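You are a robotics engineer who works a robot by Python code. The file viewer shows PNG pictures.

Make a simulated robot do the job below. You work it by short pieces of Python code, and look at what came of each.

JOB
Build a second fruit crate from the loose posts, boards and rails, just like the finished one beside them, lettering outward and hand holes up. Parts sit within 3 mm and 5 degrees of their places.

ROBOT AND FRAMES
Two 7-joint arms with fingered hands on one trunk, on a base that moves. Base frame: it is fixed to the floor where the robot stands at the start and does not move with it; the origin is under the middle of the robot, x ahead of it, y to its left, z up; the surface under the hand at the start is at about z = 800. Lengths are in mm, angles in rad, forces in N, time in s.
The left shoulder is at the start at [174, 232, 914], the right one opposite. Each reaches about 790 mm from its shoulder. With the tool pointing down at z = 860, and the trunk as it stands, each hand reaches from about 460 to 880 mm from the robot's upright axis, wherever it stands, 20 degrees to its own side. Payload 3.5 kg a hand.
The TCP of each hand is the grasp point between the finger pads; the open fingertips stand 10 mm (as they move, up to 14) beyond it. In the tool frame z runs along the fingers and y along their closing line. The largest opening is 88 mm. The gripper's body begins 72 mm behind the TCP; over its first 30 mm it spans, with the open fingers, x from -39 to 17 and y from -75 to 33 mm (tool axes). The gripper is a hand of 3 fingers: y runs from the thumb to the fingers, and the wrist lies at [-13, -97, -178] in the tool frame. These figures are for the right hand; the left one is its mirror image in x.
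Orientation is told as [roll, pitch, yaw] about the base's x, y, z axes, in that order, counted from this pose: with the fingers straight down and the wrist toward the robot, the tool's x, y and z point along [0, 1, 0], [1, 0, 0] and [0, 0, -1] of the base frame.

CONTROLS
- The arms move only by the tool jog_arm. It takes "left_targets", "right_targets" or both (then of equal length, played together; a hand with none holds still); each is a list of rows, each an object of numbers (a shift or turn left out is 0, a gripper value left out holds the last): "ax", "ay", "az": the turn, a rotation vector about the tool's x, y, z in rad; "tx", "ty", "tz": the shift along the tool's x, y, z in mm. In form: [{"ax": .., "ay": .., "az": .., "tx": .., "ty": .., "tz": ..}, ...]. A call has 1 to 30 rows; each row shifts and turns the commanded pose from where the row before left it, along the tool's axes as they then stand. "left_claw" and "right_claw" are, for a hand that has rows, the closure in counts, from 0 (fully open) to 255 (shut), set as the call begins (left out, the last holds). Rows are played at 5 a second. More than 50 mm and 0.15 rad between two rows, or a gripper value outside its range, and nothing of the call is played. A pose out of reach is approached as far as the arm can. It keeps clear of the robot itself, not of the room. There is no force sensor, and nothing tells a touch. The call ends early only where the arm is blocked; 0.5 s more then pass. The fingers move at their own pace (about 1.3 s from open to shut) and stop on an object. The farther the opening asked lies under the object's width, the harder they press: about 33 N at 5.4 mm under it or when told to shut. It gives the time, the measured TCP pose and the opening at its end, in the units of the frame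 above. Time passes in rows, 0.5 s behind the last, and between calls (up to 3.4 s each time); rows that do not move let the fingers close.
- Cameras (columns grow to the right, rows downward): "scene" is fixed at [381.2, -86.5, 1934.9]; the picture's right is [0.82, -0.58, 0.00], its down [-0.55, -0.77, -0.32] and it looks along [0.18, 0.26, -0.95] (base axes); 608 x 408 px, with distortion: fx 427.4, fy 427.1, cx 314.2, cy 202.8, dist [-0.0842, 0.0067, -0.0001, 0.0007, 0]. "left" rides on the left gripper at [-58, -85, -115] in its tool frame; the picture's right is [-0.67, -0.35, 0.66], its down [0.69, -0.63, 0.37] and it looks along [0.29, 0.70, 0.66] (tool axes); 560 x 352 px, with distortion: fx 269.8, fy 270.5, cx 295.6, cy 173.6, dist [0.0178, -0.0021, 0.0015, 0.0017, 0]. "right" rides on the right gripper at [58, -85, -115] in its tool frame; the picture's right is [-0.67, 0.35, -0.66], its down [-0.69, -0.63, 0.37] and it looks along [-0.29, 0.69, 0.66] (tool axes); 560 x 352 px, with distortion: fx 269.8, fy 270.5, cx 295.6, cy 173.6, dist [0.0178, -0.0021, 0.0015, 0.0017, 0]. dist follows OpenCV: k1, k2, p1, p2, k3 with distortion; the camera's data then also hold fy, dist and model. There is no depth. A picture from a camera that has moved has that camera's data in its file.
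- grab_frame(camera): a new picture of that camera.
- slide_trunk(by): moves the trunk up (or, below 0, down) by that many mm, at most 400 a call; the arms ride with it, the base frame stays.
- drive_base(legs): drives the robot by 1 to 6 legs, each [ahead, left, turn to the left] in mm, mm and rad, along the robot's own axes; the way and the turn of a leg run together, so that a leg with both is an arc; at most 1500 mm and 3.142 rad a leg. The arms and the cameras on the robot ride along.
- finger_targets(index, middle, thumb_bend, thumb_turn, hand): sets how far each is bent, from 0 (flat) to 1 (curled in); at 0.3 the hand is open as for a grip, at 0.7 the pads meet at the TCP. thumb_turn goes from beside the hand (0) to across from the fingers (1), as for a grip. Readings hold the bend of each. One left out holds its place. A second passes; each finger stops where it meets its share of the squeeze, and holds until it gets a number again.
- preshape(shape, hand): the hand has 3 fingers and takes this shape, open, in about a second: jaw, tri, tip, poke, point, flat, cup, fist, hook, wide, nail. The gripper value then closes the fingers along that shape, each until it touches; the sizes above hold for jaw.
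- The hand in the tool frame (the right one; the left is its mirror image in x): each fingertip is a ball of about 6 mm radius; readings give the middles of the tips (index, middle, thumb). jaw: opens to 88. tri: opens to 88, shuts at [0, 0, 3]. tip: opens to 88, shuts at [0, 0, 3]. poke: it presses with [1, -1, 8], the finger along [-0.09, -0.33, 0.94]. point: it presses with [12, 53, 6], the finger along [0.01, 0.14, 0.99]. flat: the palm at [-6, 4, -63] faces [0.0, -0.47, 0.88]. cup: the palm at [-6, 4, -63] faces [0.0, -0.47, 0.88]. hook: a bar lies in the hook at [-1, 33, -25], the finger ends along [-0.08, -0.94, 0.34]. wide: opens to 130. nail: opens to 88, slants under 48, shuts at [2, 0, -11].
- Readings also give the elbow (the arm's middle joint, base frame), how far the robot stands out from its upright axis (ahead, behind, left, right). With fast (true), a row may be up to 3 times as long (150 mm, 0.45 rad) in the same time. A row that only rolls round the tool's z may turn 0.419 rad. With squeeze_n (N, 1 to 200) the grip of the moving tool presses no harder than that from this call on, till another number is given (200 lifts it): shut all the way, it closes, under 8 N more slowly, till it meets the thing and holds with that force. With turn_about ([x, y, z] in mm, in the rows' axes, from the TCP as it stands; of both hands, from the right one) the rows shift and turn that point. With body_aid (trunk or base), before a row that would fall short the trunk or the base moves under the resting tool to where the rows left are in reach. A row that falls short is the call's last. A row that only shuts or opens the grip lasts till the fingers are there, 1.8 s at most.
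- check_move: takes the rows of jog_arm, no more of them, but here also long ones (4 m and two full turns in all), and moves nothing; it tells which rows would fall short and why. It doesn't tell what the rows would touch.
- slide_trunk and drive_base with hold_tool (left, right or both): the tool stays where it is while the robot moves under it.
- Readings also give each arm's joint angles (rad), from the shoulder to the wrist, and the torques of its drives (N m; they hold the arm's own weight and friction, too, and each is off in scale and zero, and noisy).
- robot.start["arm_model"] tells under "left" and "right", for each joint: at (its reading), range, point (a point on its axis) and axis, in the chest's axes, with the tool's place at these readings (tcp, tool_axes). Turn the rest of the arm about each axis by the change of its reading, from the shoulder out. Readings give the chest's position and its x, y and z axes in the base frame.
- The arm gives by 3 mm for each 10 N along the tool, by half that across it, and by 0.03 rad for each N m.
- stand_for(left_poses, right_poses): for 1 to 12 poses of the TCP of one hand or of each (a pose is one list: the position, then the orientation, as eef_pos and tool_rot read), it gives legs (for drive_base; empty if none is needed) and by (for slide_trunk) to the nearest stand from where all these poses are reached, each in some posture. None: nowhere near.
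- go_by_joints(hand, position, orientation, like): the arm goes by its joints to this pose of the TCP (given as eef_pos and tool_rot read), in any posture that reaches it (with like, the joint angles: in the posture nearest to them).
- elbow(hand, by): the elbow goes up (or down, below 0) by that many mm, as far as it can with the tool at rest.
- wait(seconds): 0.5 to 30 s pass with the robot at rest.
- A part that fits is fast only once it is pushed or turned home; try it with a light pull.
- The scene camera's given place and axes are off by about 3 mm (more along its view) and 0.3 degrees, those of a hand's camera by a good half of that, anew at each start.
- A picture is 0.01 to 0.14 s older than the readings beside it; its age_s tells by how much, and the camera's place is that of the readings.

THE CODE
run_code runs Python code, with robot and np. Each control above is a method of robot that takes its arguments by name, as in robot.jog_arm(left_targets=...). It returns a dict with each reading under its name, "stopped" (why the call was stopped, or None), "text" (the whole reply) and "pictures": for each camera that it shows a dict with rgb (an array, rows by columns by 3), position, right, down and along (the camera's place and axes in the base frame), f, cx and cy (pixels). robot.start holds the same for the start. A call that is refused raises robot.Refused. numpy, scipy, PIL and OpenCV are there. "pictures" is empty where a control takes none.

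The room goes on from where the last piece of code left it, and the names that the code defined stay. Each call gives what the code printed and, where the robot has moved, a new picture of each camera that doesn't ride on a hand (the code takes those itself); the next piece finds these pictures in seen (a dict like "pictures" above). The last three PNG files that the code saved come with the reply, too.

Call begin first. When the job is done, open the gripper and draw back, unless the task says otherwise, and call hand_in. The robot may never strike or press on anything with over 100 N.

Request:
begin()

```text
The code runs in /workdir/runs/start0.
t: 0.0
left_eef_pos: [453.0, 308.2, 1031.5]
left_tool_rot: [-0.001, 0.002, 0.002]
left_opening: 87.8
left_shape: jaw
left_bend: [0.3, 0.3, 0.3, 0.97]
left_fingertips: [[-5.4, 49.5, 2.8], [9.1, 50.2, 2.5], [-0.3, -49.9, 1.7]]
left_joint angles: [1.977, 1.78, -0.415, 2.039, 2.765, -2.443, 1.805]
left_joint torques: [6.69, 1.66, 3.18, -1.6, -0.37, -0.01, 0.03]
left_elbow: [253.6, 504.1, 1012.6]
right_eef_pos: [420.3, -92.3, 1101.1]
right_tool_rot: [0.0, 0.003, 0.0]
right_opening: 87.4
right_shape: jaw
right_bend: [0.3, 0.3, 0.3, 0.97]
right_fingertips: [[5.4, 48.8, 1.9], [-8.2, 49.9, 3.0], [0.3, -49.4, 0.5]]
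right_joint angles: [2.971, 1.154, -1.257, 1.84, -2.114, 2.421, -2.688]
right_joint torques: [6.61, -0.61, 2.91, -4.16, -0.24, -0.12, 0.03]
right_elbow: [315.1, -364.0, 1155.4]
trunk travel left (down, up): [-25.0, 430.0]
robot x, y, heading: [3.2, 0.2, 0.001]
stands out: [517.0, 249.0, 575.0, 429.0]
chest position: [114.5, 1.2, 915.6]
chest axes: [[0.8842, -0.0004, -0.467], [0.0, 1.0, -0.0008], [0.467, 0.0007, 0.8842]]
at 0 s; pictures: scene
```

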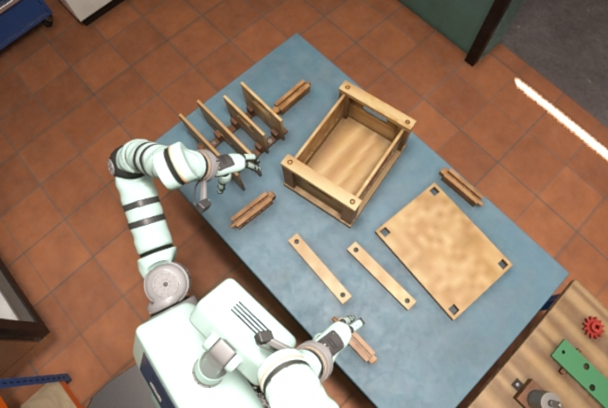

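```python
from PIL import Image
import cv2, json
print(robot.start.keys())
print(robot.start['arm_model'])
p=robot.start['pictures']
print(p.keys())
s=p['scene']
print({k:v for k,v in s.items() if k!='rgb'})
Image.fromarray(s['rgb']).resize((1824,1224),Image.LANCZOS).save('scene.png')
for c in ['left','right']:
    r=robot.grab_frame(camera=c)
    print(r.keys(), r['text'])
    q=r['pictures'][c]
    print({k:v for k,v in q.items() if k!='rgb'})
    Image.fromarray(q['rgb']).resize((1120,704),Image.LANCZOS).save(c+'.png')
```

```text
dict_keys(['stopped', 'text', 't', 'left_eef_pos', 'left_tool_rot', 'left_opening', 'left_shape', 'left_bend', 'left_fingertips', 'left_joint angles', 'left_joint torques', 'left_elbow', 'right_eef_pos', 'right_tool_rot', 'right_opening', 'right_shape', 'right_bend', 'right_fingertips', 'right_joint angles', 'right_joint torques', 'right_elbow', 'trunk travel left (down, up)', 'robot x, y, heading', 'stands out', 'chest position', 'chest axes', 'pictures', 'arm_model'])
{'left': {'at': [1.97763, 1.78024, -0.41574, 2.03785, 2.76408, -2.44329, 1.80502], 'range': [[-1.15192, 2.96706], [-0.40143, 2.56563], [-2.56563, 2.56563], [0.03491, 2.51327], [-2.86234, 2.86234], [-2.86234, 2.86234], [-3.00197, 3.00197]], 'point': [[35.4, 172.3, -0.2], [53.5, 231.4, 26.5], [60.8, 316.4, 56.3], [78.1, 505.1, 153.0], [77.1, 459.3, 237.3], [70.5, 319.5, 372.2], [120.4, 319.6, 349.0]], 'axis': [[0.0017, -0.9551, -0.2962], [-0.3997, -0.2722, 0.8753], [-0.0812, -0.9406, -0.3296], [0.9967, -0.0756, -0.0298], [0.0338, 0.719, -0.6942], [-0.809, 0.2, -0.5528], [-0.9067, -0.0009, 0.4218]], 'slides': [False, False, False, False, False, False, False], 'tcp': [239.7, 307.0, 260.9], 'tool_axes': [[-0.0011, 1.0, -0.0002], [0.8825, 0.0011, 0.4703], [0.4703, 0.0003, -0.8825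]]}, 'right': {'at': [2.96985, 1.15419, -1.25576, 1.83993, -2.11394, 2.42007, -2.68781], 'range': [[-1.15192, 2.96706], [-0.40143, 2.56563], [-2.56563, 2.56563], [0.03491, 2.51327], [-2.86234, 2.86234], [-2.86234, 2.86234], [-3.00197, 3.00197]], 'point': [[35.5, -173.7, -0.4], [38.7, -229.5, 37.3], [48.5, -277.3, 113.3], [66.1, -365.3, 306.3], [48.7, -288.5, 361.0], [8.3, -107.3, 418.9], [58.1, -107.3, 395.6]], 'axis': [[-0.001, -0.9556, 0.2948], [0.9861, -0.05, -0.1587], [0.1085, -0.5297, 0.8412], [-0.9766, -0.2148, -0.0092], [-0.2077, 0.9319, 0.2974], [0.2922, 0.779, -0.5548], [0.9064, 0.0012, -0.4224]], 'slides': [False, False, False, False, False, False, False], 'tcp': [177.3, -94.4, 307.4], 'tool_axes': [[-0.001, 1.0, 0.0007], [0.8828, 0.0006, 0.4697], [0.4697, 0.0011, -0.8828]]}}
dict_keys(['scene', 'right', 'left'])
{'position': array([ 381.2,  -86.5, 1934.9]), 'right': array([ 0.8158, -0.5783,  0.    ]), 'down': array([-0.548 , -0.773 , -0.3195]), 'along': array([ 0.1848,  0.2607, -0.9476]), 'f': 427.4, 'cx': 314.2, 'cy': 202.8, 'fy': 427.1, 'dist': array([-0.0842,  0.0067, -0.0001,  0.0007,  0.    ]), 'model': 'radial', 'age_s': 0.042}
dict_keys(['stopped', 'text', 'taken', 'pictures']) taken
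{'position': array([ 367.4,  250.2, 1147.6]), 'right': array([-0.348 , -0.6713, -0.6544]), 'down': array([-0.6308,  0.6841, -0.3664]), 'along': array([ 0.6936,  0.2853, -0.6614]), 'f': 269.8, 'cx': 295.6, 'cy': 173.6, 'fy': 270.5, 'dist': array([ 0.0178, -0.0021,  0.0015,  0.0017,  0.    ]), 'model': 'radial', 'age_s': 0.015}
dict_keys(['stopped', 'text', 'taken', 'pictures']) taken
{'position': array([ 333.9,  -34. , 1216.9]), 'right': array([ 0.3506, -0.6689,  0.6555]), 'down': array([-0.6288, -0.6869, -0.3645]), 'along': array([ 0.694 , -0.2844, -0.6614]), 'f': 269.8, 'cx': 295.6, 'cy': 173.6, 'fy': 270.5, 'dist': array([ 0.0178, -0.0021,  0.0015,  0.0017,  0.    ]), 'model': 'radial', 'age_s': 0.018}
at 0 s; pictures: scene.png, left.png, right.png
```

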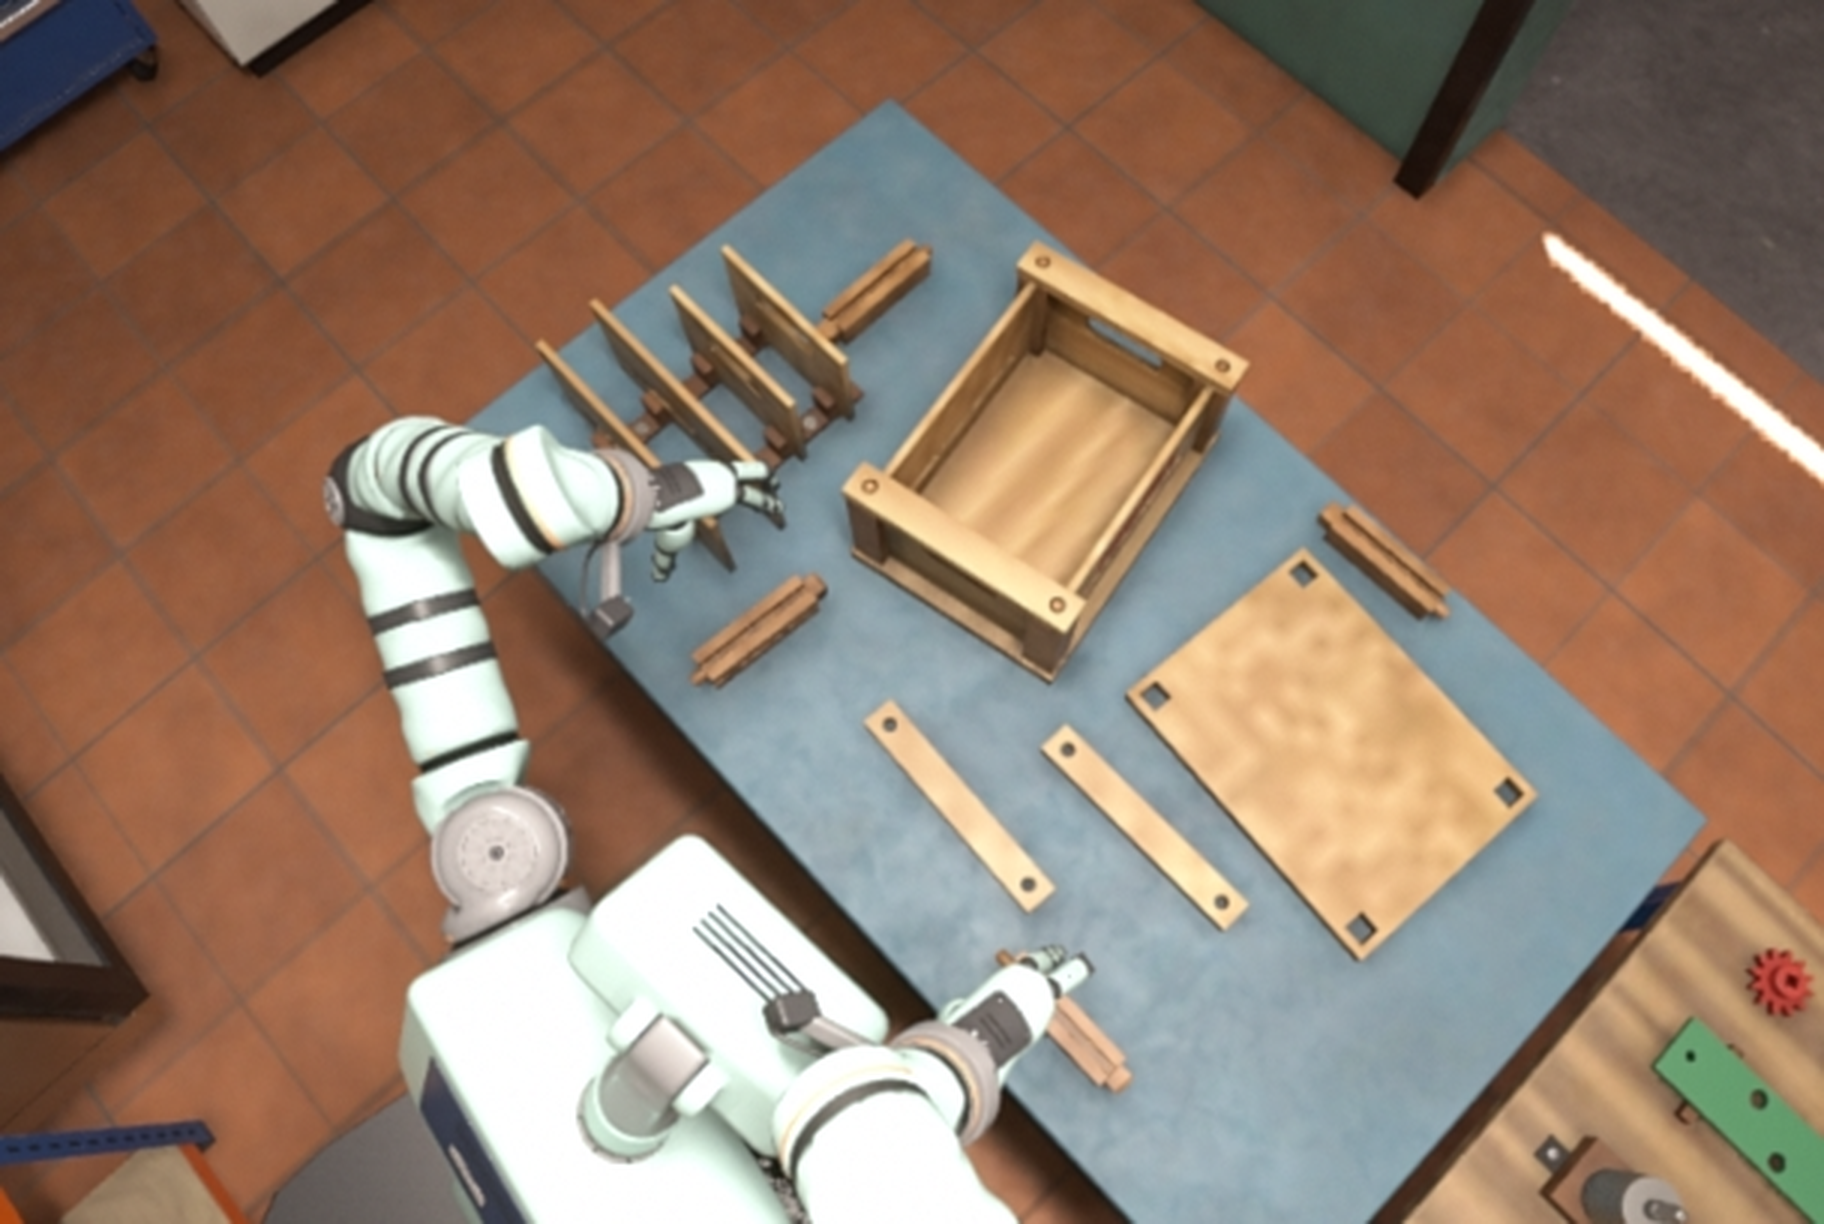

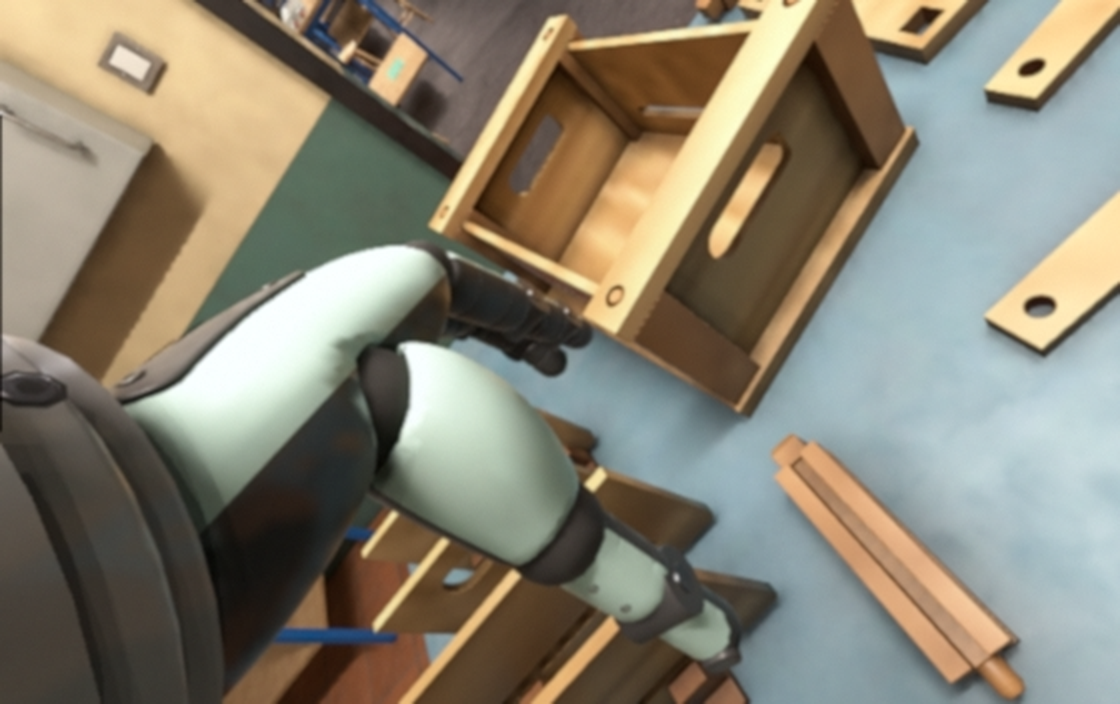

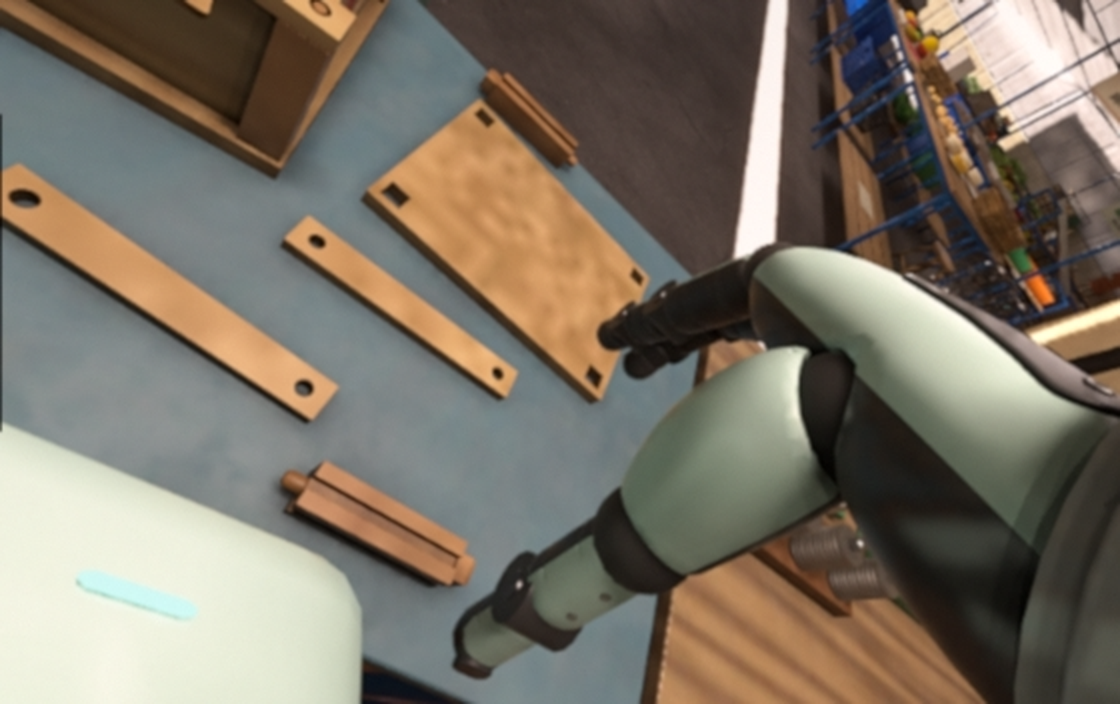

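```python
from scipy.spatial.transform import Rotation as Rot
from scipy.optimize import least_squares
import time, pickle
np.set_printoptions(precision=2,suppress=True,linewidth=150)
def camR(c):
    R=np.array([c['right'],c['down'],c['along']],float)
    u,_,vt=np.linalg.svd(R); return u@vt
def proj(c,P):
    P=np.asarray(P,float); sh=P.shape[:-1]
    X=(P.reshape(-1,3)-c['position'])@camR(c).T
    z=X[:,2]; zz=np.where(z>1,z,np.nan)
    x=X[:,0]/zz; y=X[:,1]/zz
    k1,k2,p1,p2,k3=c['dist']; r2=x*x+y*y
    d=1+k1*r2+k2*r2**2+k3*r2**3
    xd=x*d+2*p1*x*y+p2*(r2+2*x*x); yd=y*d+p1*(r2+2*y*y)+2*p2*x*y
    o=np.stack([c['f']*xd+c['cx'],c['fy']*yd+c['cy']],-1)
    o[r2>3]=np.nan
    return o.reshape(sh+(2,))
def ray(c,uv):
    K=np.array([[c['f'],0,c['cx']],[0,c['fy'],c['cy']],[0,0,1]])
    n=cv2.undistortPointsIter(np.array(uv,float).reshape(-1,1,2),K,np.array(c['dist'],float),None,None,(3,50,1e-9)).reshape(-1,2)
    d=np.c_[n,np.ones(len(n))]@camR(c)
    d/=np.linalg.norm(d,axis=1)[:,None]
    return d if np.ndim(uv)>1 else d[0]
def onz(c,uv,z):
    d=ray(c,uv); t=(z-c['position'][2])/d[...,2]
    return c['position']+d*t[...,None] if np.ndim(uv)>1 else c['position']+d*t
def tri(obs):
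    A=np.zeros((3,3));b=np.zeros(3)
    for c,uv in obs:
        d=ray(c,uv);M=np.eye(3)-np.outer(d,d);A+=M;b+=M@c['position']
    P=np.linalg.solve(A,b)
    return P,[np.round(proj(c,P)-uv,1) for c,uv in obs]
def planeview(c,O,U,V,ur,vr,s=2,grid=50):
    # image right = U, image up = V
    us=np.arange(ur[0],ur[1],1/s); vs=np.arange(vr[1],vr[0],-1/s)
    uu,vv=np.meshgrid(us,vs)
    P=np.array(O,float)+uu[...,None]*np.array(U,float)+vv[...,None]*np.array(V,float)
    m=np.nan_to_num(proj(c,P),nan=-100).astype(np.float32)
    im=cv2.remap(np.ascontiguousarray(c['rgb']),m[...,0],m[...,1],cv2.INTER_CUBIC)
    return im,us,vs
def ortho(c,z,xr,yr,s=2,grid=50):
    # up = +x, left = +y
    im,us,vs=planeview(c,[0,0,z],[0,-1,0],[1,0,0],(-yr[1],-yr[0]),xr,s)
    if grid:
        ov=im.copy()
        for x in np.arange(np.ceil(xr[0]/grid)*grid,xr[1],grid):
            r=int(round((xr[1]-x)*s)); cv2.line(ov,(0,r),(im.shape[1],r),(255,255,255),1); cv2.putText(im,str(int(x)),(2,r-2),0,0.45,(255,255,0),1);cv2.putText(ov,str(int(x)),(2,r-2),0,0.45,(255,255,0),1)
        for y in np.arange(np.ceil(yr[0]/grid)*grid,yr[1],grid):
            r=int(round((yr[1]-y)*s)); cv2.line(ov,(r,0),(r,im.shape[0]),(255,255,255),1); cv2.putText(im,str(int(y)),(r+2,12),0,0.45,(255,255,0),1);cv2.putText(ov,str(int(y)),(r+2,12),0,0.45,(255,255,0),1)
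        im=cv2.addWeighted(im,0.7,ov,0.3,0)
    return im
def save(im,n): Image.fromarray(im).save(n+'.png')
def big(c,n,k=2,box=None):
    im=Image.fromarray(c['rgb'])
    if box: im=im.crop(box)
    im.resize((int(im.width*k),int(im.height*k)),Image.BICUBIC).save(n+'.png')
S0=robot.start['pictures']['scene'];L0=robot.start['pictures']['left'];R0=robot.start['pictures']['right']
save(ortho(S0,800,(200,1000),(-600,700),1.4),'ortho')
```

```text
at 0 s; pictures: ortho.png
```

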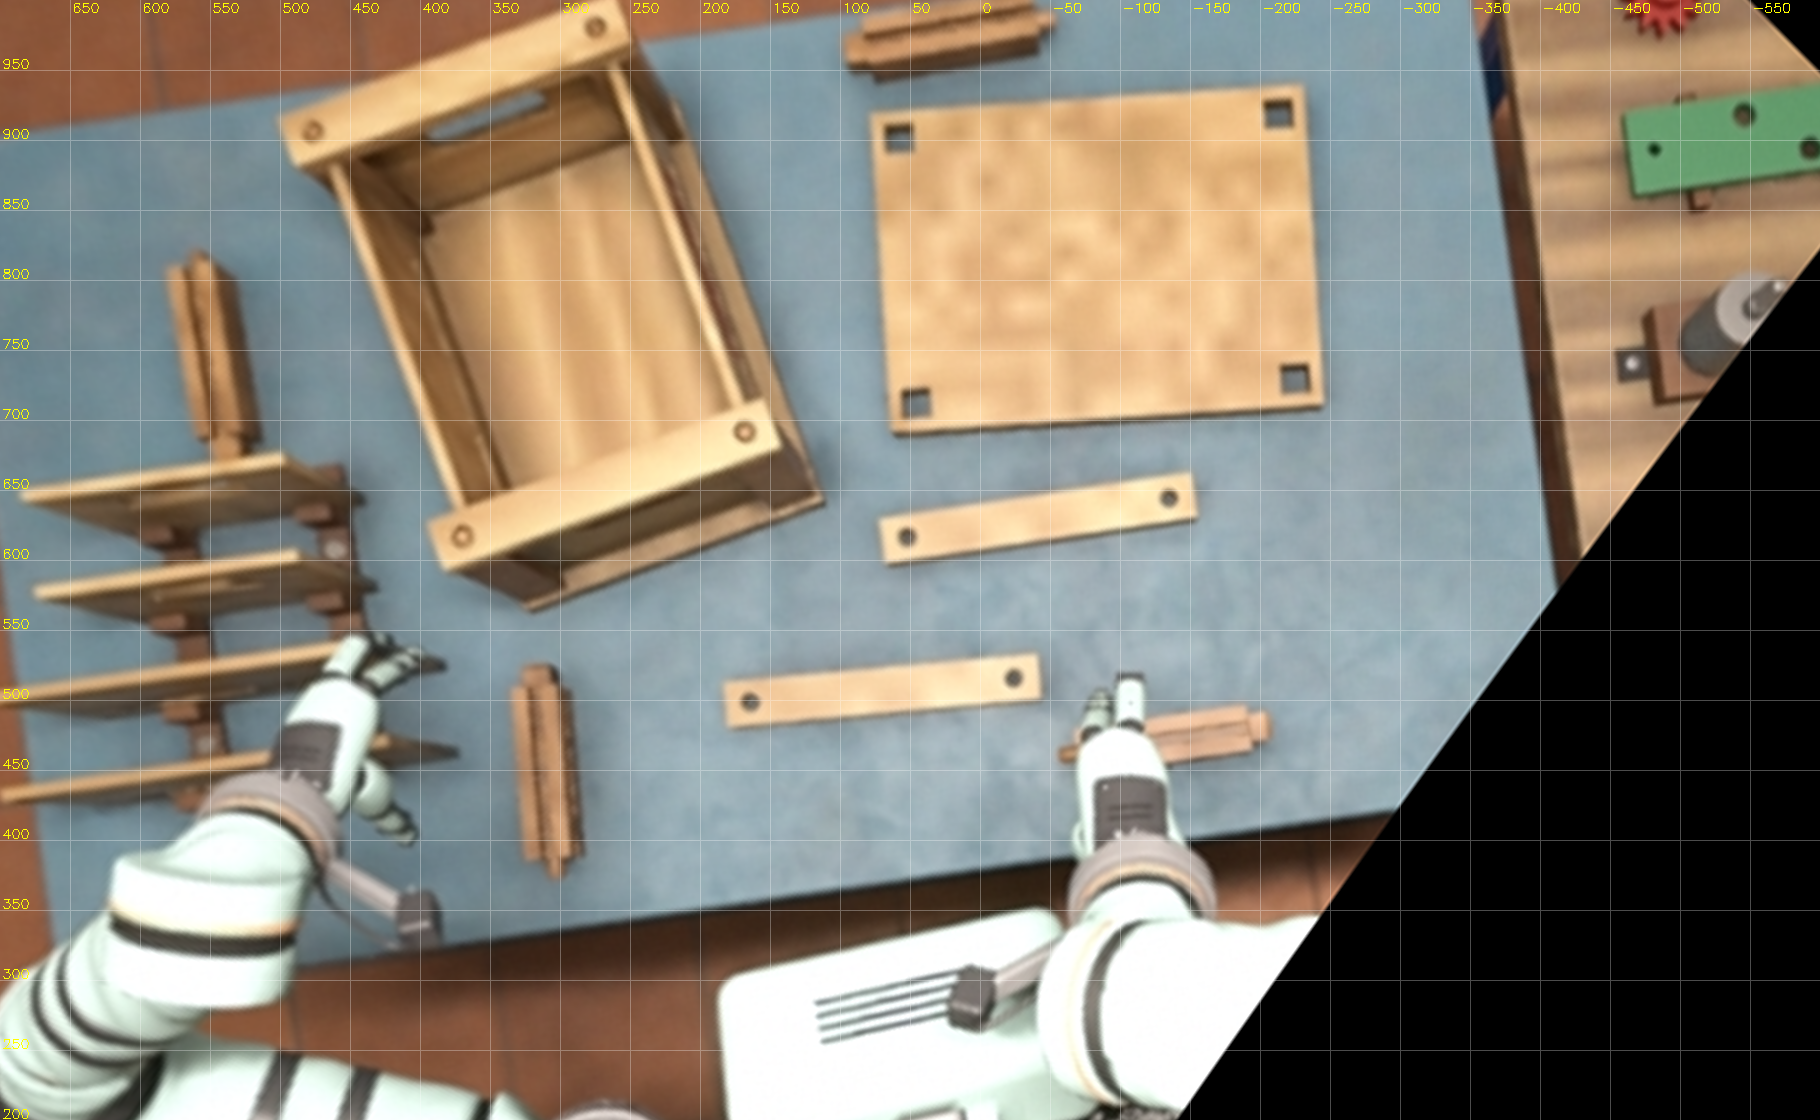

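```python
RZ=np.array([[0,1,0],[1,0,0],[0,0,-1.]]).T
def rpy2R(r): return Rot.from_euler('xyz',r).as_matrix()@RZ
def R2rpy(R): return Rot.from_matrix(R@RZ.T).as_euler('xyz')
def rv(v): return Rot.from_rotvec(v).as_matrix()
def lg(R): return Rot.from_matrix(R).as_rotvec()
def unit(v): v=np.array(v,float); return v/np.linalg.norm(v)
def orth(R):
    u,_,vt=np.linalg.svd(R); return u@vt
D=np.pi/180
EZ=np.array([0,0,1.]);EX=np.array([1.,0,0]);EY=np.array([0,1.,0])
st=dict(robot.start)
def upd(r):
    for k,v in r.items():
        if k not in('pictures',): st[k]=v
    return r
def pose(h): return np.array(st[h+'_eef_pos'],float),rpy2R(st[h+'_tool_rot'])
def chest(): return np.array(st['chest position'],float),orth(np.array(st['chest axes'],float).T)
AM=robot.start['arm_model']
AMn={h:dict(at=np.array(AM[h]['at']),pt=np.array(AM[h]['point']),ax=np.array([unit(a) for a in AM[h]['axis']]),tcp=np.array(AM[h]['tcp']),R=orth(np.array(AM[h]['tool_axes']).T),rg=np.array(AM[h]['range'])) for h in AM}
def rod(a,t):
    K=np.array([[0,-a[2],a[1]],[a[2],0,-a[0]],[-a[1],a[0],0]]); return np.eye(3)+np.sin(t)*K+(1-np.cos(t))*K@K
def fk(h,q,ch=None,full=False):
    m=AMn[h]; cp,cR=ch if ch is not None else chest()
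    R=cR.copy();p=cp.copy();pts=[];axs=[]
    for i in range(7):
        pts.append(R@m['pt'][i]+p);axs.append(R@m['ax'][i])
        Ri=rod(m['ax'][i],q[i]-m['at'][i])
        p=p+R@(m['pt'][i]-Ri@m['pt'][i]);R=R@Ri
    P=R@m['tcp']+p;RR=R@m['R']
    return (P,RR,np.array(pts),np.array(axs)) if full else (P,RR)
def ik(h,P,R,q0,ch=None,it=60,marg=0.05):
    q=np.array(q0,float);rg=AMn[h]['rg'];ch=ch if ch is not None else chest()
    for k in range(it):
        p,r,pts,axs=fk(h,q,ch,True)
        e=np.r_[(P-p)/300,lg(R@r.T)]
        if np.linalg.norm(e)<1e-3: return q,True
        J=np.r_[np.cross(axs,p-pts).T/300,axs.T]
        act=np.ones(7,bool)
        for _ in range(3):
            Ja=J*act
            dq=Ja.T@np.linalg.solve(Ja@Ja.T+0.003*np.eye(6),e)
            bad=((q>=rg[:,1]-marg-1e-6)&(dq>0))|((q<=rg[:,0]+marg+1e-6)&(dq<0))
            if not bad.any(): break
            act&=~bad
        n=np.abs(dq).max()
        if n>0.4: dq*=0.4/n
        q=np.clip(q+dq,rg[:,0]+marg,rg[:,1]-marg)
    return q,False
def iks(h,P,R,n=30,ch=None,seed=0):
    rs=np.random.RandomState(seed);rg=AMn[h]['rg'];out=[]
    for i in range(n):
        q,ok=ik(h,P,R,rs.uniform(rg[:,0],rg[:,1]) if i else st[h+'_joint angles'],ch)
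        if ok: out.append(q)
    return out
def qn(h): return np.array(st[h+'_joint angles'],float)
for h in['left','right']:
    p,r,pts,axs=fk(h,qn(h),None,True);print(p,R2rpy(r),pose(h)[0]);print(pts)
def mkrows(p0,R0,p1,R1,step=30,astep=0.12,n=None):
    w=lg(R0.T@R1)
    if n is None: n=max(1,int(np.ceil(max(np.linalg.norm(p1-p0)/step,np.linalg.norm(w)/astep))))
    rows=[];R=R0.copy()
    for i in range(n):
        t=R.T@(p1-p0)/n
        rows.append(dict(ax=float(w[0]/n),ay=float(w[1]/n),az=float(w[2]/n),tx=float(t[0]),ty=float(t[1]),tz=float(t[2])))
        R=R@rv(w/n)
    return rows
p,R=pose('right')
r=robot.check_move(right_targets=mkrows(p,R,np.array([800,-100,1000.]),R))
print(r)
print(robot.stand_for(right_poses=[[900,-210,920,0,0,0],[900,50,920,0,0,0]]))
```

```text
[ 448.07  307.95 1033.85] [-0. -0. -0.] [ 453.   308.2 1031.5]
[[ 145.71  173.49  898.75]
 [ 174.19  232.6   913.85]
 [ 194.58  317.62  936.71]
 [ 255.09  506.37 1013.97]
 [ 293.53  460.53 1088.98]
 [ 350.56  320.67 1211.34]
 [ 383.82  320.7  1167.5 ]]
[ 414.68  -93.12 1104.65] [-0. -0. -0.] [ 420.3  -92.3 1101.1]
[[ 145.7  -172.51  898.81]
 [ 166.12 -228.29  930.71]
 [ 210.23 -276.02  993.42]
 [ 315.82 -363.84 1156.03]
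 [ 325.98 -286.96 1212.41]
 [ 317.35 -105.66 1282.21]
 [ 350.49 -105.75 1238.34]]
{'stopped': None, 'text': 'right hand would fall short: row 13, 14 (row 13: joint 7 at its end (1 is at the shoulder); short by 16.0 mm and 0.0 rad; no clear posture reaches the last pose from here; it does with the base 100.0 mm ahead and 0.0 to the left; it does with the tool turned by [0.367, -0.367, 0.0] rad about the base axes; with body_aid the robot looks for a place from which the rows are in reach)\nright fingertips at the last pose, as now bent (base frame): [[847.0, -97.0, 1001.0], [848.0, -111.0, 1000.0], [748.0, -102.0, 1002.0]]', 'right hand would fall short': 'row 13, 14 (row 13: joint 7 at its end (1 is at the shoulder); short by 16.0 mm and 0.0 rad; no clear posture reaches the last pose from here; it does with the base 100.0 mm ahead and 0.0 to the left; it does with the tool turned by [0.367, -0.367, 0.0] rad about the base axes; with body_aid the robot looks for a place from which the rows are in reach)', 'right fingertips at the last pose, as now bent (base frame)': [[847.0, -97.0, 1001.0], [848.0, -111.0, 1000.0], [748.0, -102.0, 1002.0]], 'pictures': {}}
{'stopped': None, 'text': 'legs: [[225.0, 75.0, 0.0], [0.0, 0.0, 0.262]]\nby: 100.0', 'legs': [[225.0, 75.0, 0.0], [0.0, 0.0, 0.262]], 'by': 100.0, 'pictures': {}}
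at 0 s; pictures: scene
```

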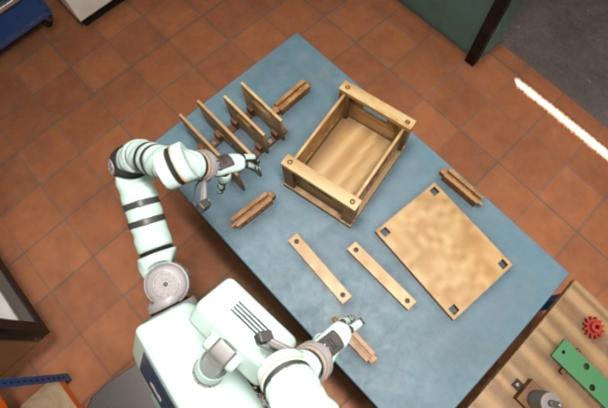

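```python
save(ortho(S0,0,(-600,2800),(-1700,2200),0.35,200),'floor')
for uv in [(297,33),(568,273),(158,138),(470,63),(500,45),(400,0)]:
    print(uv,onz(S0,uv,800),onz(S0,uv,0))
```

```text
(297, 33) [897.2  739.46 800.  ] [1260.92 1321.68    0.  ]
(568, 273) [1051.82 -341.73  800.  ] [1524.55 -521.64    0.  ]
(158, 138) [339.07 663.85 800.  ] [ 309.38 1192.79    0.  ]
(470, 63) [1287.02  323.59  800.  ] [1925.54  612.67   -0.  ]
(500, 45) [1421.62  320.05  800.  ] [2155.01  606.62    0.  ]
(400, 0) [1266.86  654.73  800.  ] [1891.17 1177.23    0.  ]
at 0 s; pictures: floor.png
```

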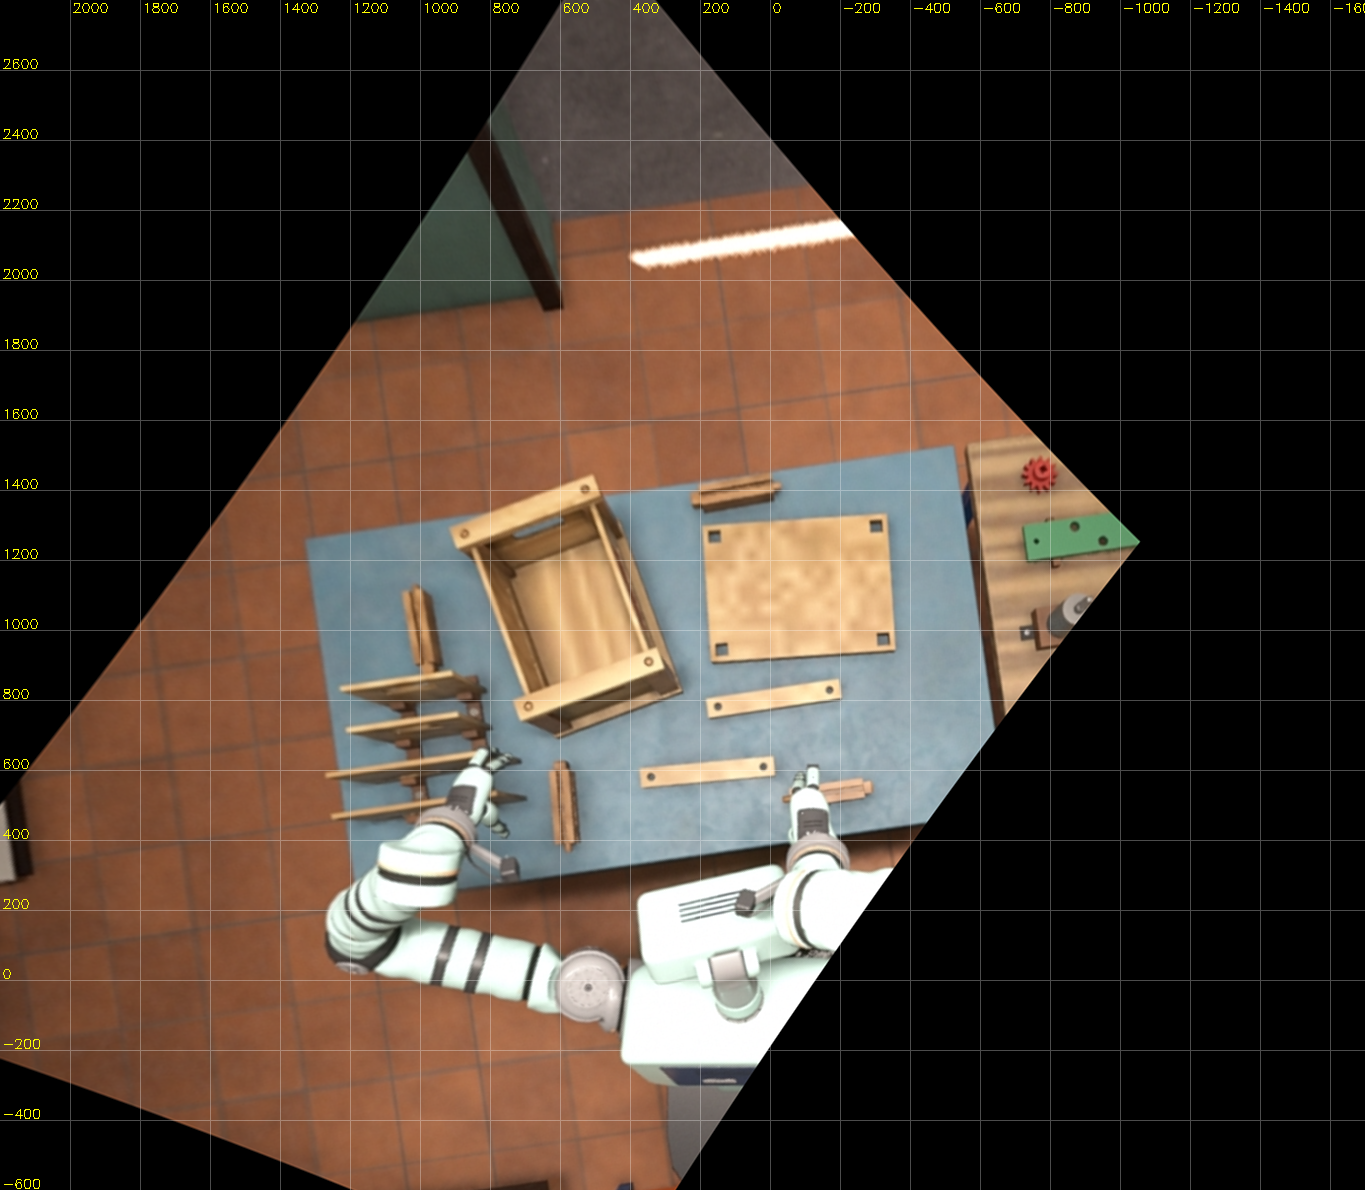

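```python
PICS=[]
def snap(c):
    q=robot.grab_frame(camera=c)['pictures'][c]
    q=dict(q); q['cam']=c; q['st']={k:v for k,v in st.items() if k not in('text','arm_model')}; q['id']=len(PICS)
    PICS.append(q); return q
for c,q in (('scene',S0),('left',L0),('right',R0)):
    q['cam']=c;q['st']={k:v for k,v in robot.start.items() if k not in('text','arm_model','pictures')};q['id']=len(PICS);PICS.append(q)
r=upd(robot.slide_trunk(by=120)); print(r['text'])
a=snap('left');b=snap('right');big(a,'left');big(b,'right')
```

```text
t: 2.0
left_eef_pos: [454.6, 309.1, 1148.8]
left_tool_rot: [-0.001, 0.0, 0.0]
left_opening: 87.8
left_shape: jaw
left_bend: [0.3, 0.3, 0.3, 0.97]
left_fingertips: [[-5.4, 49.5, 2.8], [9.1, 50.2, 2.5], [-0.3, -49.9, 1.7]]
left_joint angles: [1.754, 1.705, -0.668, 1.997, 2.393, -2.061, 1.494]
left_joint torques: [9.61, 2.39, 4.36, -1.6, -0.35, 0.07, 0.07]
left_elbow: [196.1, 503.5, 1174.7]
right_eef_pos: [421.9, -92.2, 1218.7]
right_tool_rot: [0.002, 0.007, 0.001]
right_opening: 87.5
right_shape: jaw
right_bend: [0.3, 0.3, 0.3, 0.97]
right_fingertips: [[5.4, 48.8, 1.9], [-8.2, 49.9, 3.0], [0.3, -49.4, 0.5]]
right_joint angles: [2.676, 1.154, -1.408, 1.838, -1.958, 2.053, -2.557]
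right_joint torques: [8.19, -0.33, 3.9, -4.2, -0.27, -0.06, -0.02]
right_elbow: [254.4, -367.4, 1305.3]
trunk travel left (down, up): [-145.0, 310.0]
robot x, y, heading: [3.2, 0.2, 0.001]
stands out: [519.0, 234.0, 571.0, 427.0]
chest position: [48.5, 0.8, 1062.6]
chest axes: [[0.9676, -0.0002, -0.2526], [0.0, 1.0, -0.0008], [0.2526, 0.0008, 0.9676]]
at 2 s; pictures: scene, left.png, right.png
```

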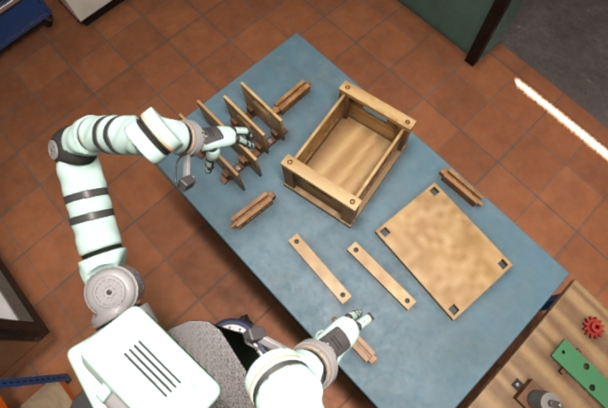

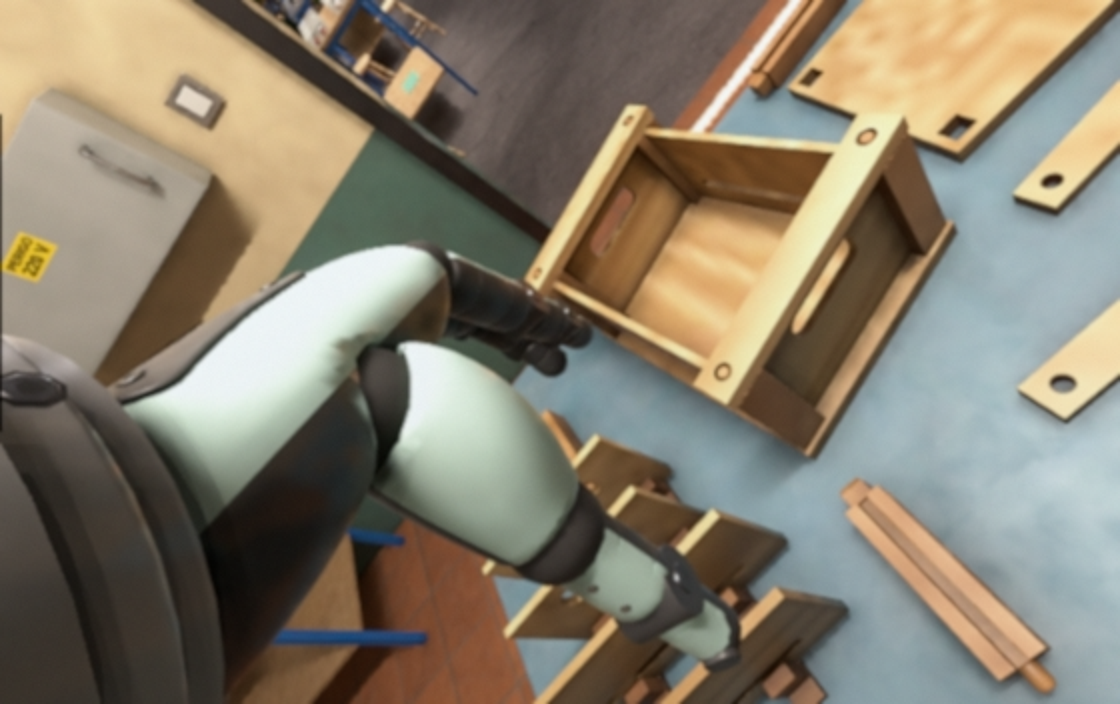

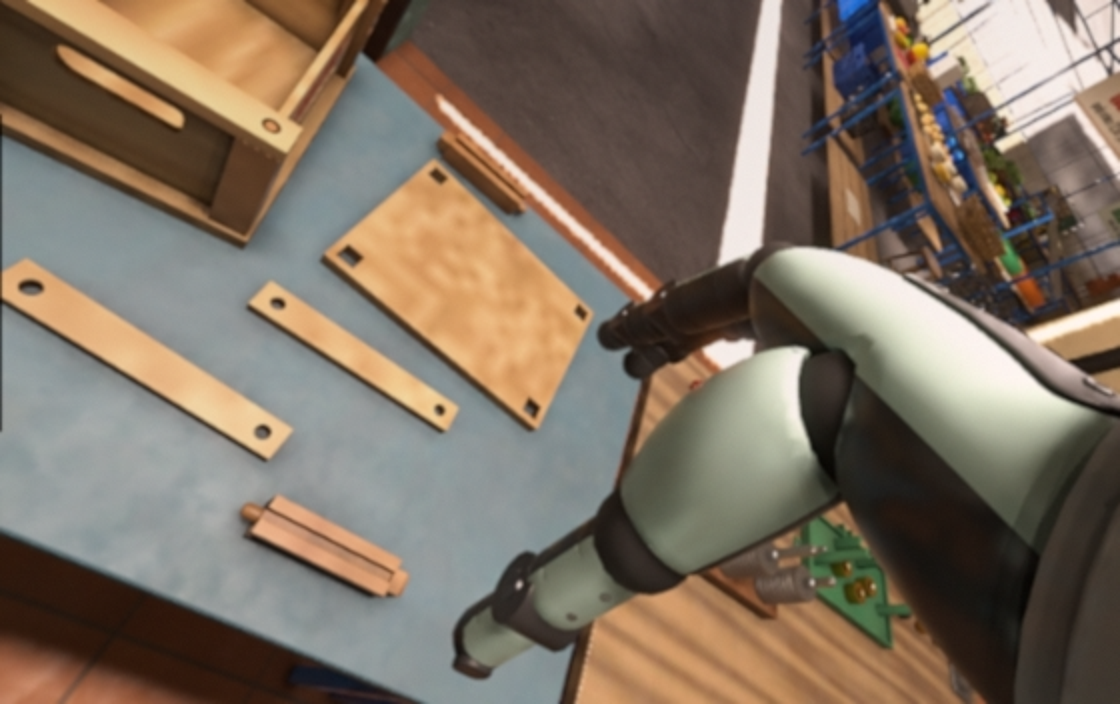

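```python
cmd={h:pose(h) for h in('left','right')}
def brief(h):
    p,R=pose(h);cp,cR=cmd[h]
    print(h,'pos',p,'rpy',np.degrees(R2rpy(R)).round(1),'dev',(p-cp).round(1),np.degrees(lg(R@cR.T)).round(2),'open',st[h+'_opening'],'q',qn(h),'stop',st.get('stopped'))
def resync(h=None):
    for k in ([h] if h else ['left','right']): cmd[k]=pose(k)
def pathrows(h,wps,step,astep):
    p,R=cmd[h];rows=[]
    for P1,R1 in wps:
        P1=p if P1 is None else np.array(P1,float);R1=R if R1 is None else R1
        rows+=mkrows(p,R,P1,R1,step,astep);p,R=P1,R1
    return rows,p,R
def chk(h,wps,step=45,astep=0.14):
    rows,p,R=pathrows(h,wps,step,astep)
    r=robot.check_move(**{h+'_targets':rows[:30]}); 
    return r['text'].split('\n')[0]
def mvs(h,wps,step=30,astep=0.12,quiet=False,check=True,**kw):
    rows,p,R=pathrows(h,wps,step,astep)
    if 'claw' in kw: kw[h+'_claw']=kw.pop('claw')
    for i in range(0,len(rows),30):
        if check:
            t=robot.check_move(**{h+'_targets':rows[i:i+30]})['text'].split('\n')[0]
            if 'would fall short' in t:
                if i: resync(h)
                raise RuntimeError('NOT MOVED: '+t)
        r=upd(robot.jog_arm(**{h+'_targets':rows[i:i+30]},**kw))
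        if r['stopped']:
            print('STOPPED',r['stopped']);resync(h);brief(h);raise RuntimeError('stopped')
    cmd[h]=(p,R)
    if not quiet: brief(h)
    return r
def mv(h,P=None,R=None,**kw): return mvs(h,[(P,R)],**kw)
CAMT={}
for h,q in(('left',L0),('right',R0)):
    p=np.array(robot.start[h+'_eef_pos']);R=rpy2R(robot.start[h+'_tool_rot'])
    CAMT[h]=(R.T@(q['position']-p),camR(q)@R)
print(CAMT)
def rpy(a,b,c): return rpy2R(np.radians([a,b,c]))
print(chk('right',[([480,-120,1050],rpy(0,30,0))]))
print(chk('left',[([430,330,1080],rpy(0,35,0))]))
mv('right',[480,-120,1050],rpy(0,30,0))
mv('left',[430,330,1080],rpy(0,35,0))
a=snap('left');b=snap('right');big(a,'left');big(b,'right');print(a['id'],b['id'])
```

```text
{'left': (array([ -57.94,  -85.95, -115.87]), array([[-0.67, -0.35,  0.66],
       [ 0.69, -0.63,  0.37],
       [ 0.28,  0.7 ,  0.66]])), 'right': (array([  58.3 ,  -86.75, -115.54]), array([[-0.67,  0.35, -0.66],
       [-0.69, -0.63,  0.37],
       [-0.28,  0.7 ,  0.66]]))}
every row is in reach
every row is in reach
right pos [ 477.3 -121.9 1053.6] rpy [-0.  29.7  0.1] dev [-2.7 -1.9  3.6] [ 0.   -0.32  0.06] open 87.5 q [ 2.25  1.11 -1.5   1.74 -1.79  1.92 -2.67] stop None
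left pos [ 426.7  328.8 1082.5] rpy [ 0.  35.2 -0.1] dev [-3.3 -1.2  2.5] [ 0.    0.18 -0.11] open 87.8 q [ 2.09  1.64 -1.32  1.79  2.88 -2.37  1.56] stop None
5 6
at 7 s; pictures: scene, left.png, right.png
```

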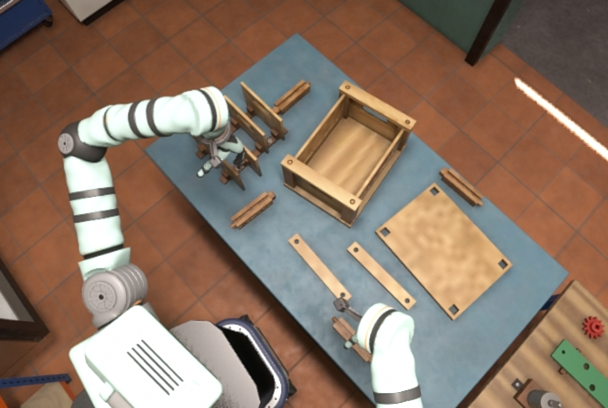

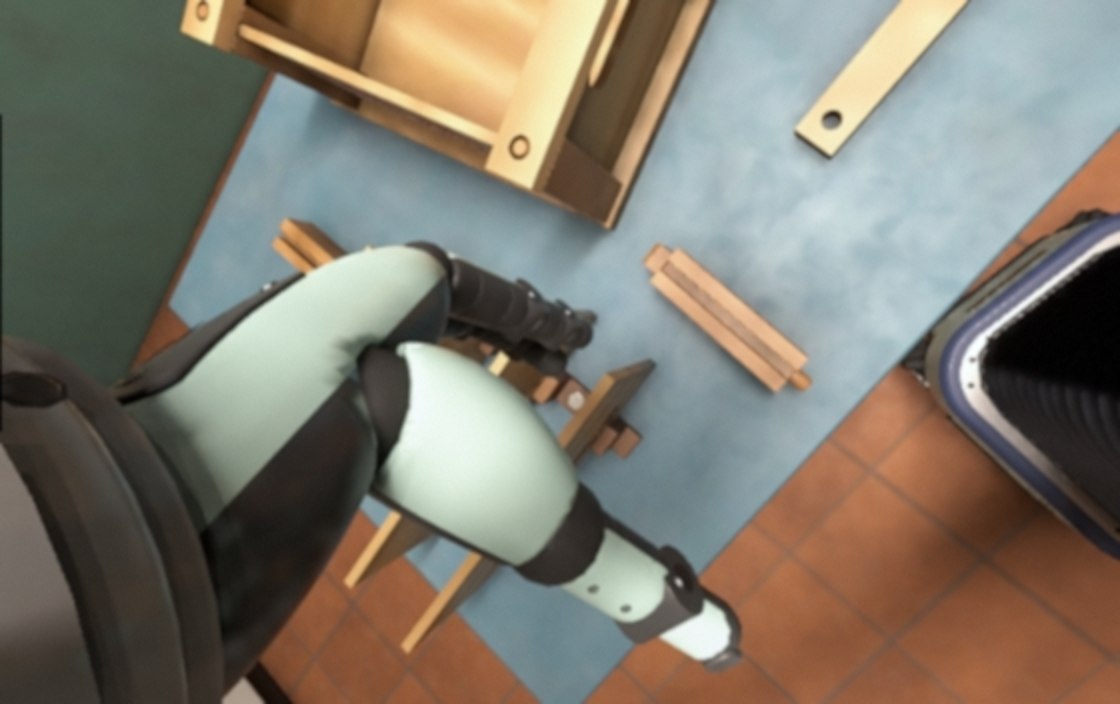

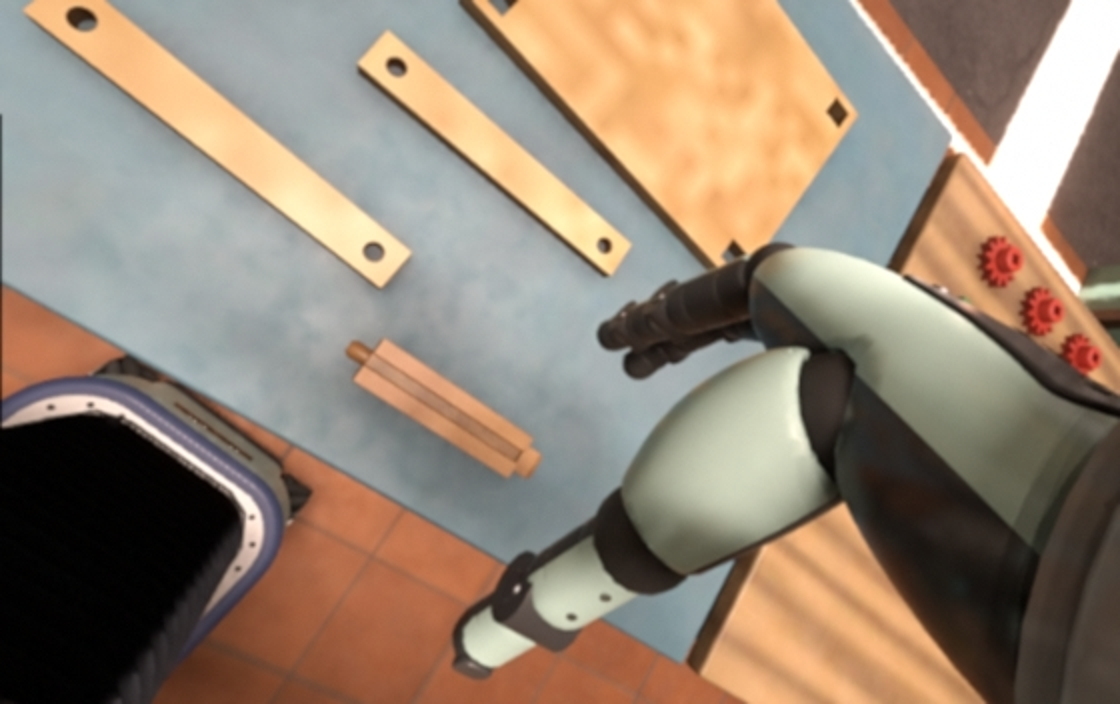

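```python
upd(robot.wait(seconds=1));brief('left');brief('right');print(chest())
resync()
mv('right',[470,-140,920],rpy(0,30,0))
upd(robot.wait(seconds=1));brief('right');print(chest())
b=snap('right');big(b,'right',3);print(b['id'])
mv('left',[400,300,1020],rpy(0,20,0))
upd(robot.wait(seconds=1));brief('left');brief('right');print(chest())
a=snap('left');big(a,'left',3);print(a['id'])
```

```text
left pos [ 426.8  327.9 1083.5] rpy [ 0.  35.2 -0.1] dev [-3.2 -2.1  3.5] [ 0.    0.18 -0.11] open 87.8 q [ 2.09  1.64 -1.32  1.79  2.88 -2.37  1.56] stop None
right pos [ 477.2 -122.1 1053.9] rpy [-0.  29.7  0.1] dev [-2.8 -2.1  3.9] [ 0.   -0.32  0.06] open 87.5 q [ 2.26  1.11 -1.5   1.74 -1.79  1.92 -2.67] stop None
(array([  50.1,    0.6, 1058.8]), array([[ 0.97,  0.  ,  0.26],
       [-0.  ,  1.  ,  0.  ],
       [-0.26, -0.  ,  0.97]]))
right pos [ 470.5 -140.1  920.3] rpy [-0.1 29.7  0.1] dev [ 0.5 -0.1  0.3] [-0.1  -0.32  0.11] open 87.5 q [ 1.98  1.16 -1.53  1.97 -1.91  1.63 -2.42] stop None
right pos [ 470.5 -138.7  920.5] rpy [-0.  29.7  0.1] dev [0.5 1.3 0.5] [ 0.   -0.32  0.06] open 87.5 q [ 1.98  1.16 -1.53  1.97 -1.91  1.63 -2.42] stop None
(array([  50.1,    0.4, 1058.8]), array([[ 0.97,  0.  ,  0.26],
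       [-0.  ,  1.  ,  0.  ],
       [-0.26, -0.  ,  0.97]]))
7
left pos [ 398.5  300.1 1019.7] rpy [ 0.3 19.6 -0.1] dev [-1.5  0.1 -0.3] [ 0.27 -0.41 -0.21] open 87.8 q [ 1.9   1.85 -1.19  2.25  2.41 -1.83  1.44] stop None
left pos [ 398.5  300.3 1020.1] rpy [ 0.2 19.6 -0.1] dev [-1.5  0.3  0.1] [ 0.22 -0.41 -0.19] open 87.8 q [ 1.9   1.85 -1.19  2.25  2.41 -1.83  1.44] stop None
right pos [ 470.5 -138.7  920.5] rpy [-0.  29.7  0.1] dev [0.5 1.3 0.5] [ 0.   -0.32  0.06] open 87.5 q [ 1.98  1.16 -1.53  1.97 -1.91  1.63 -2.42] stop None
(array([  49.8,    0.4, 1058.8]), array([[ 0.97, -0.  ,  0.26],
       [-0.  ,  1.  ,  0.  ],
       [-0.26, -0.  ,  0.97]]))
8
at 13 s; pictures: scene, right.png, left.png
```

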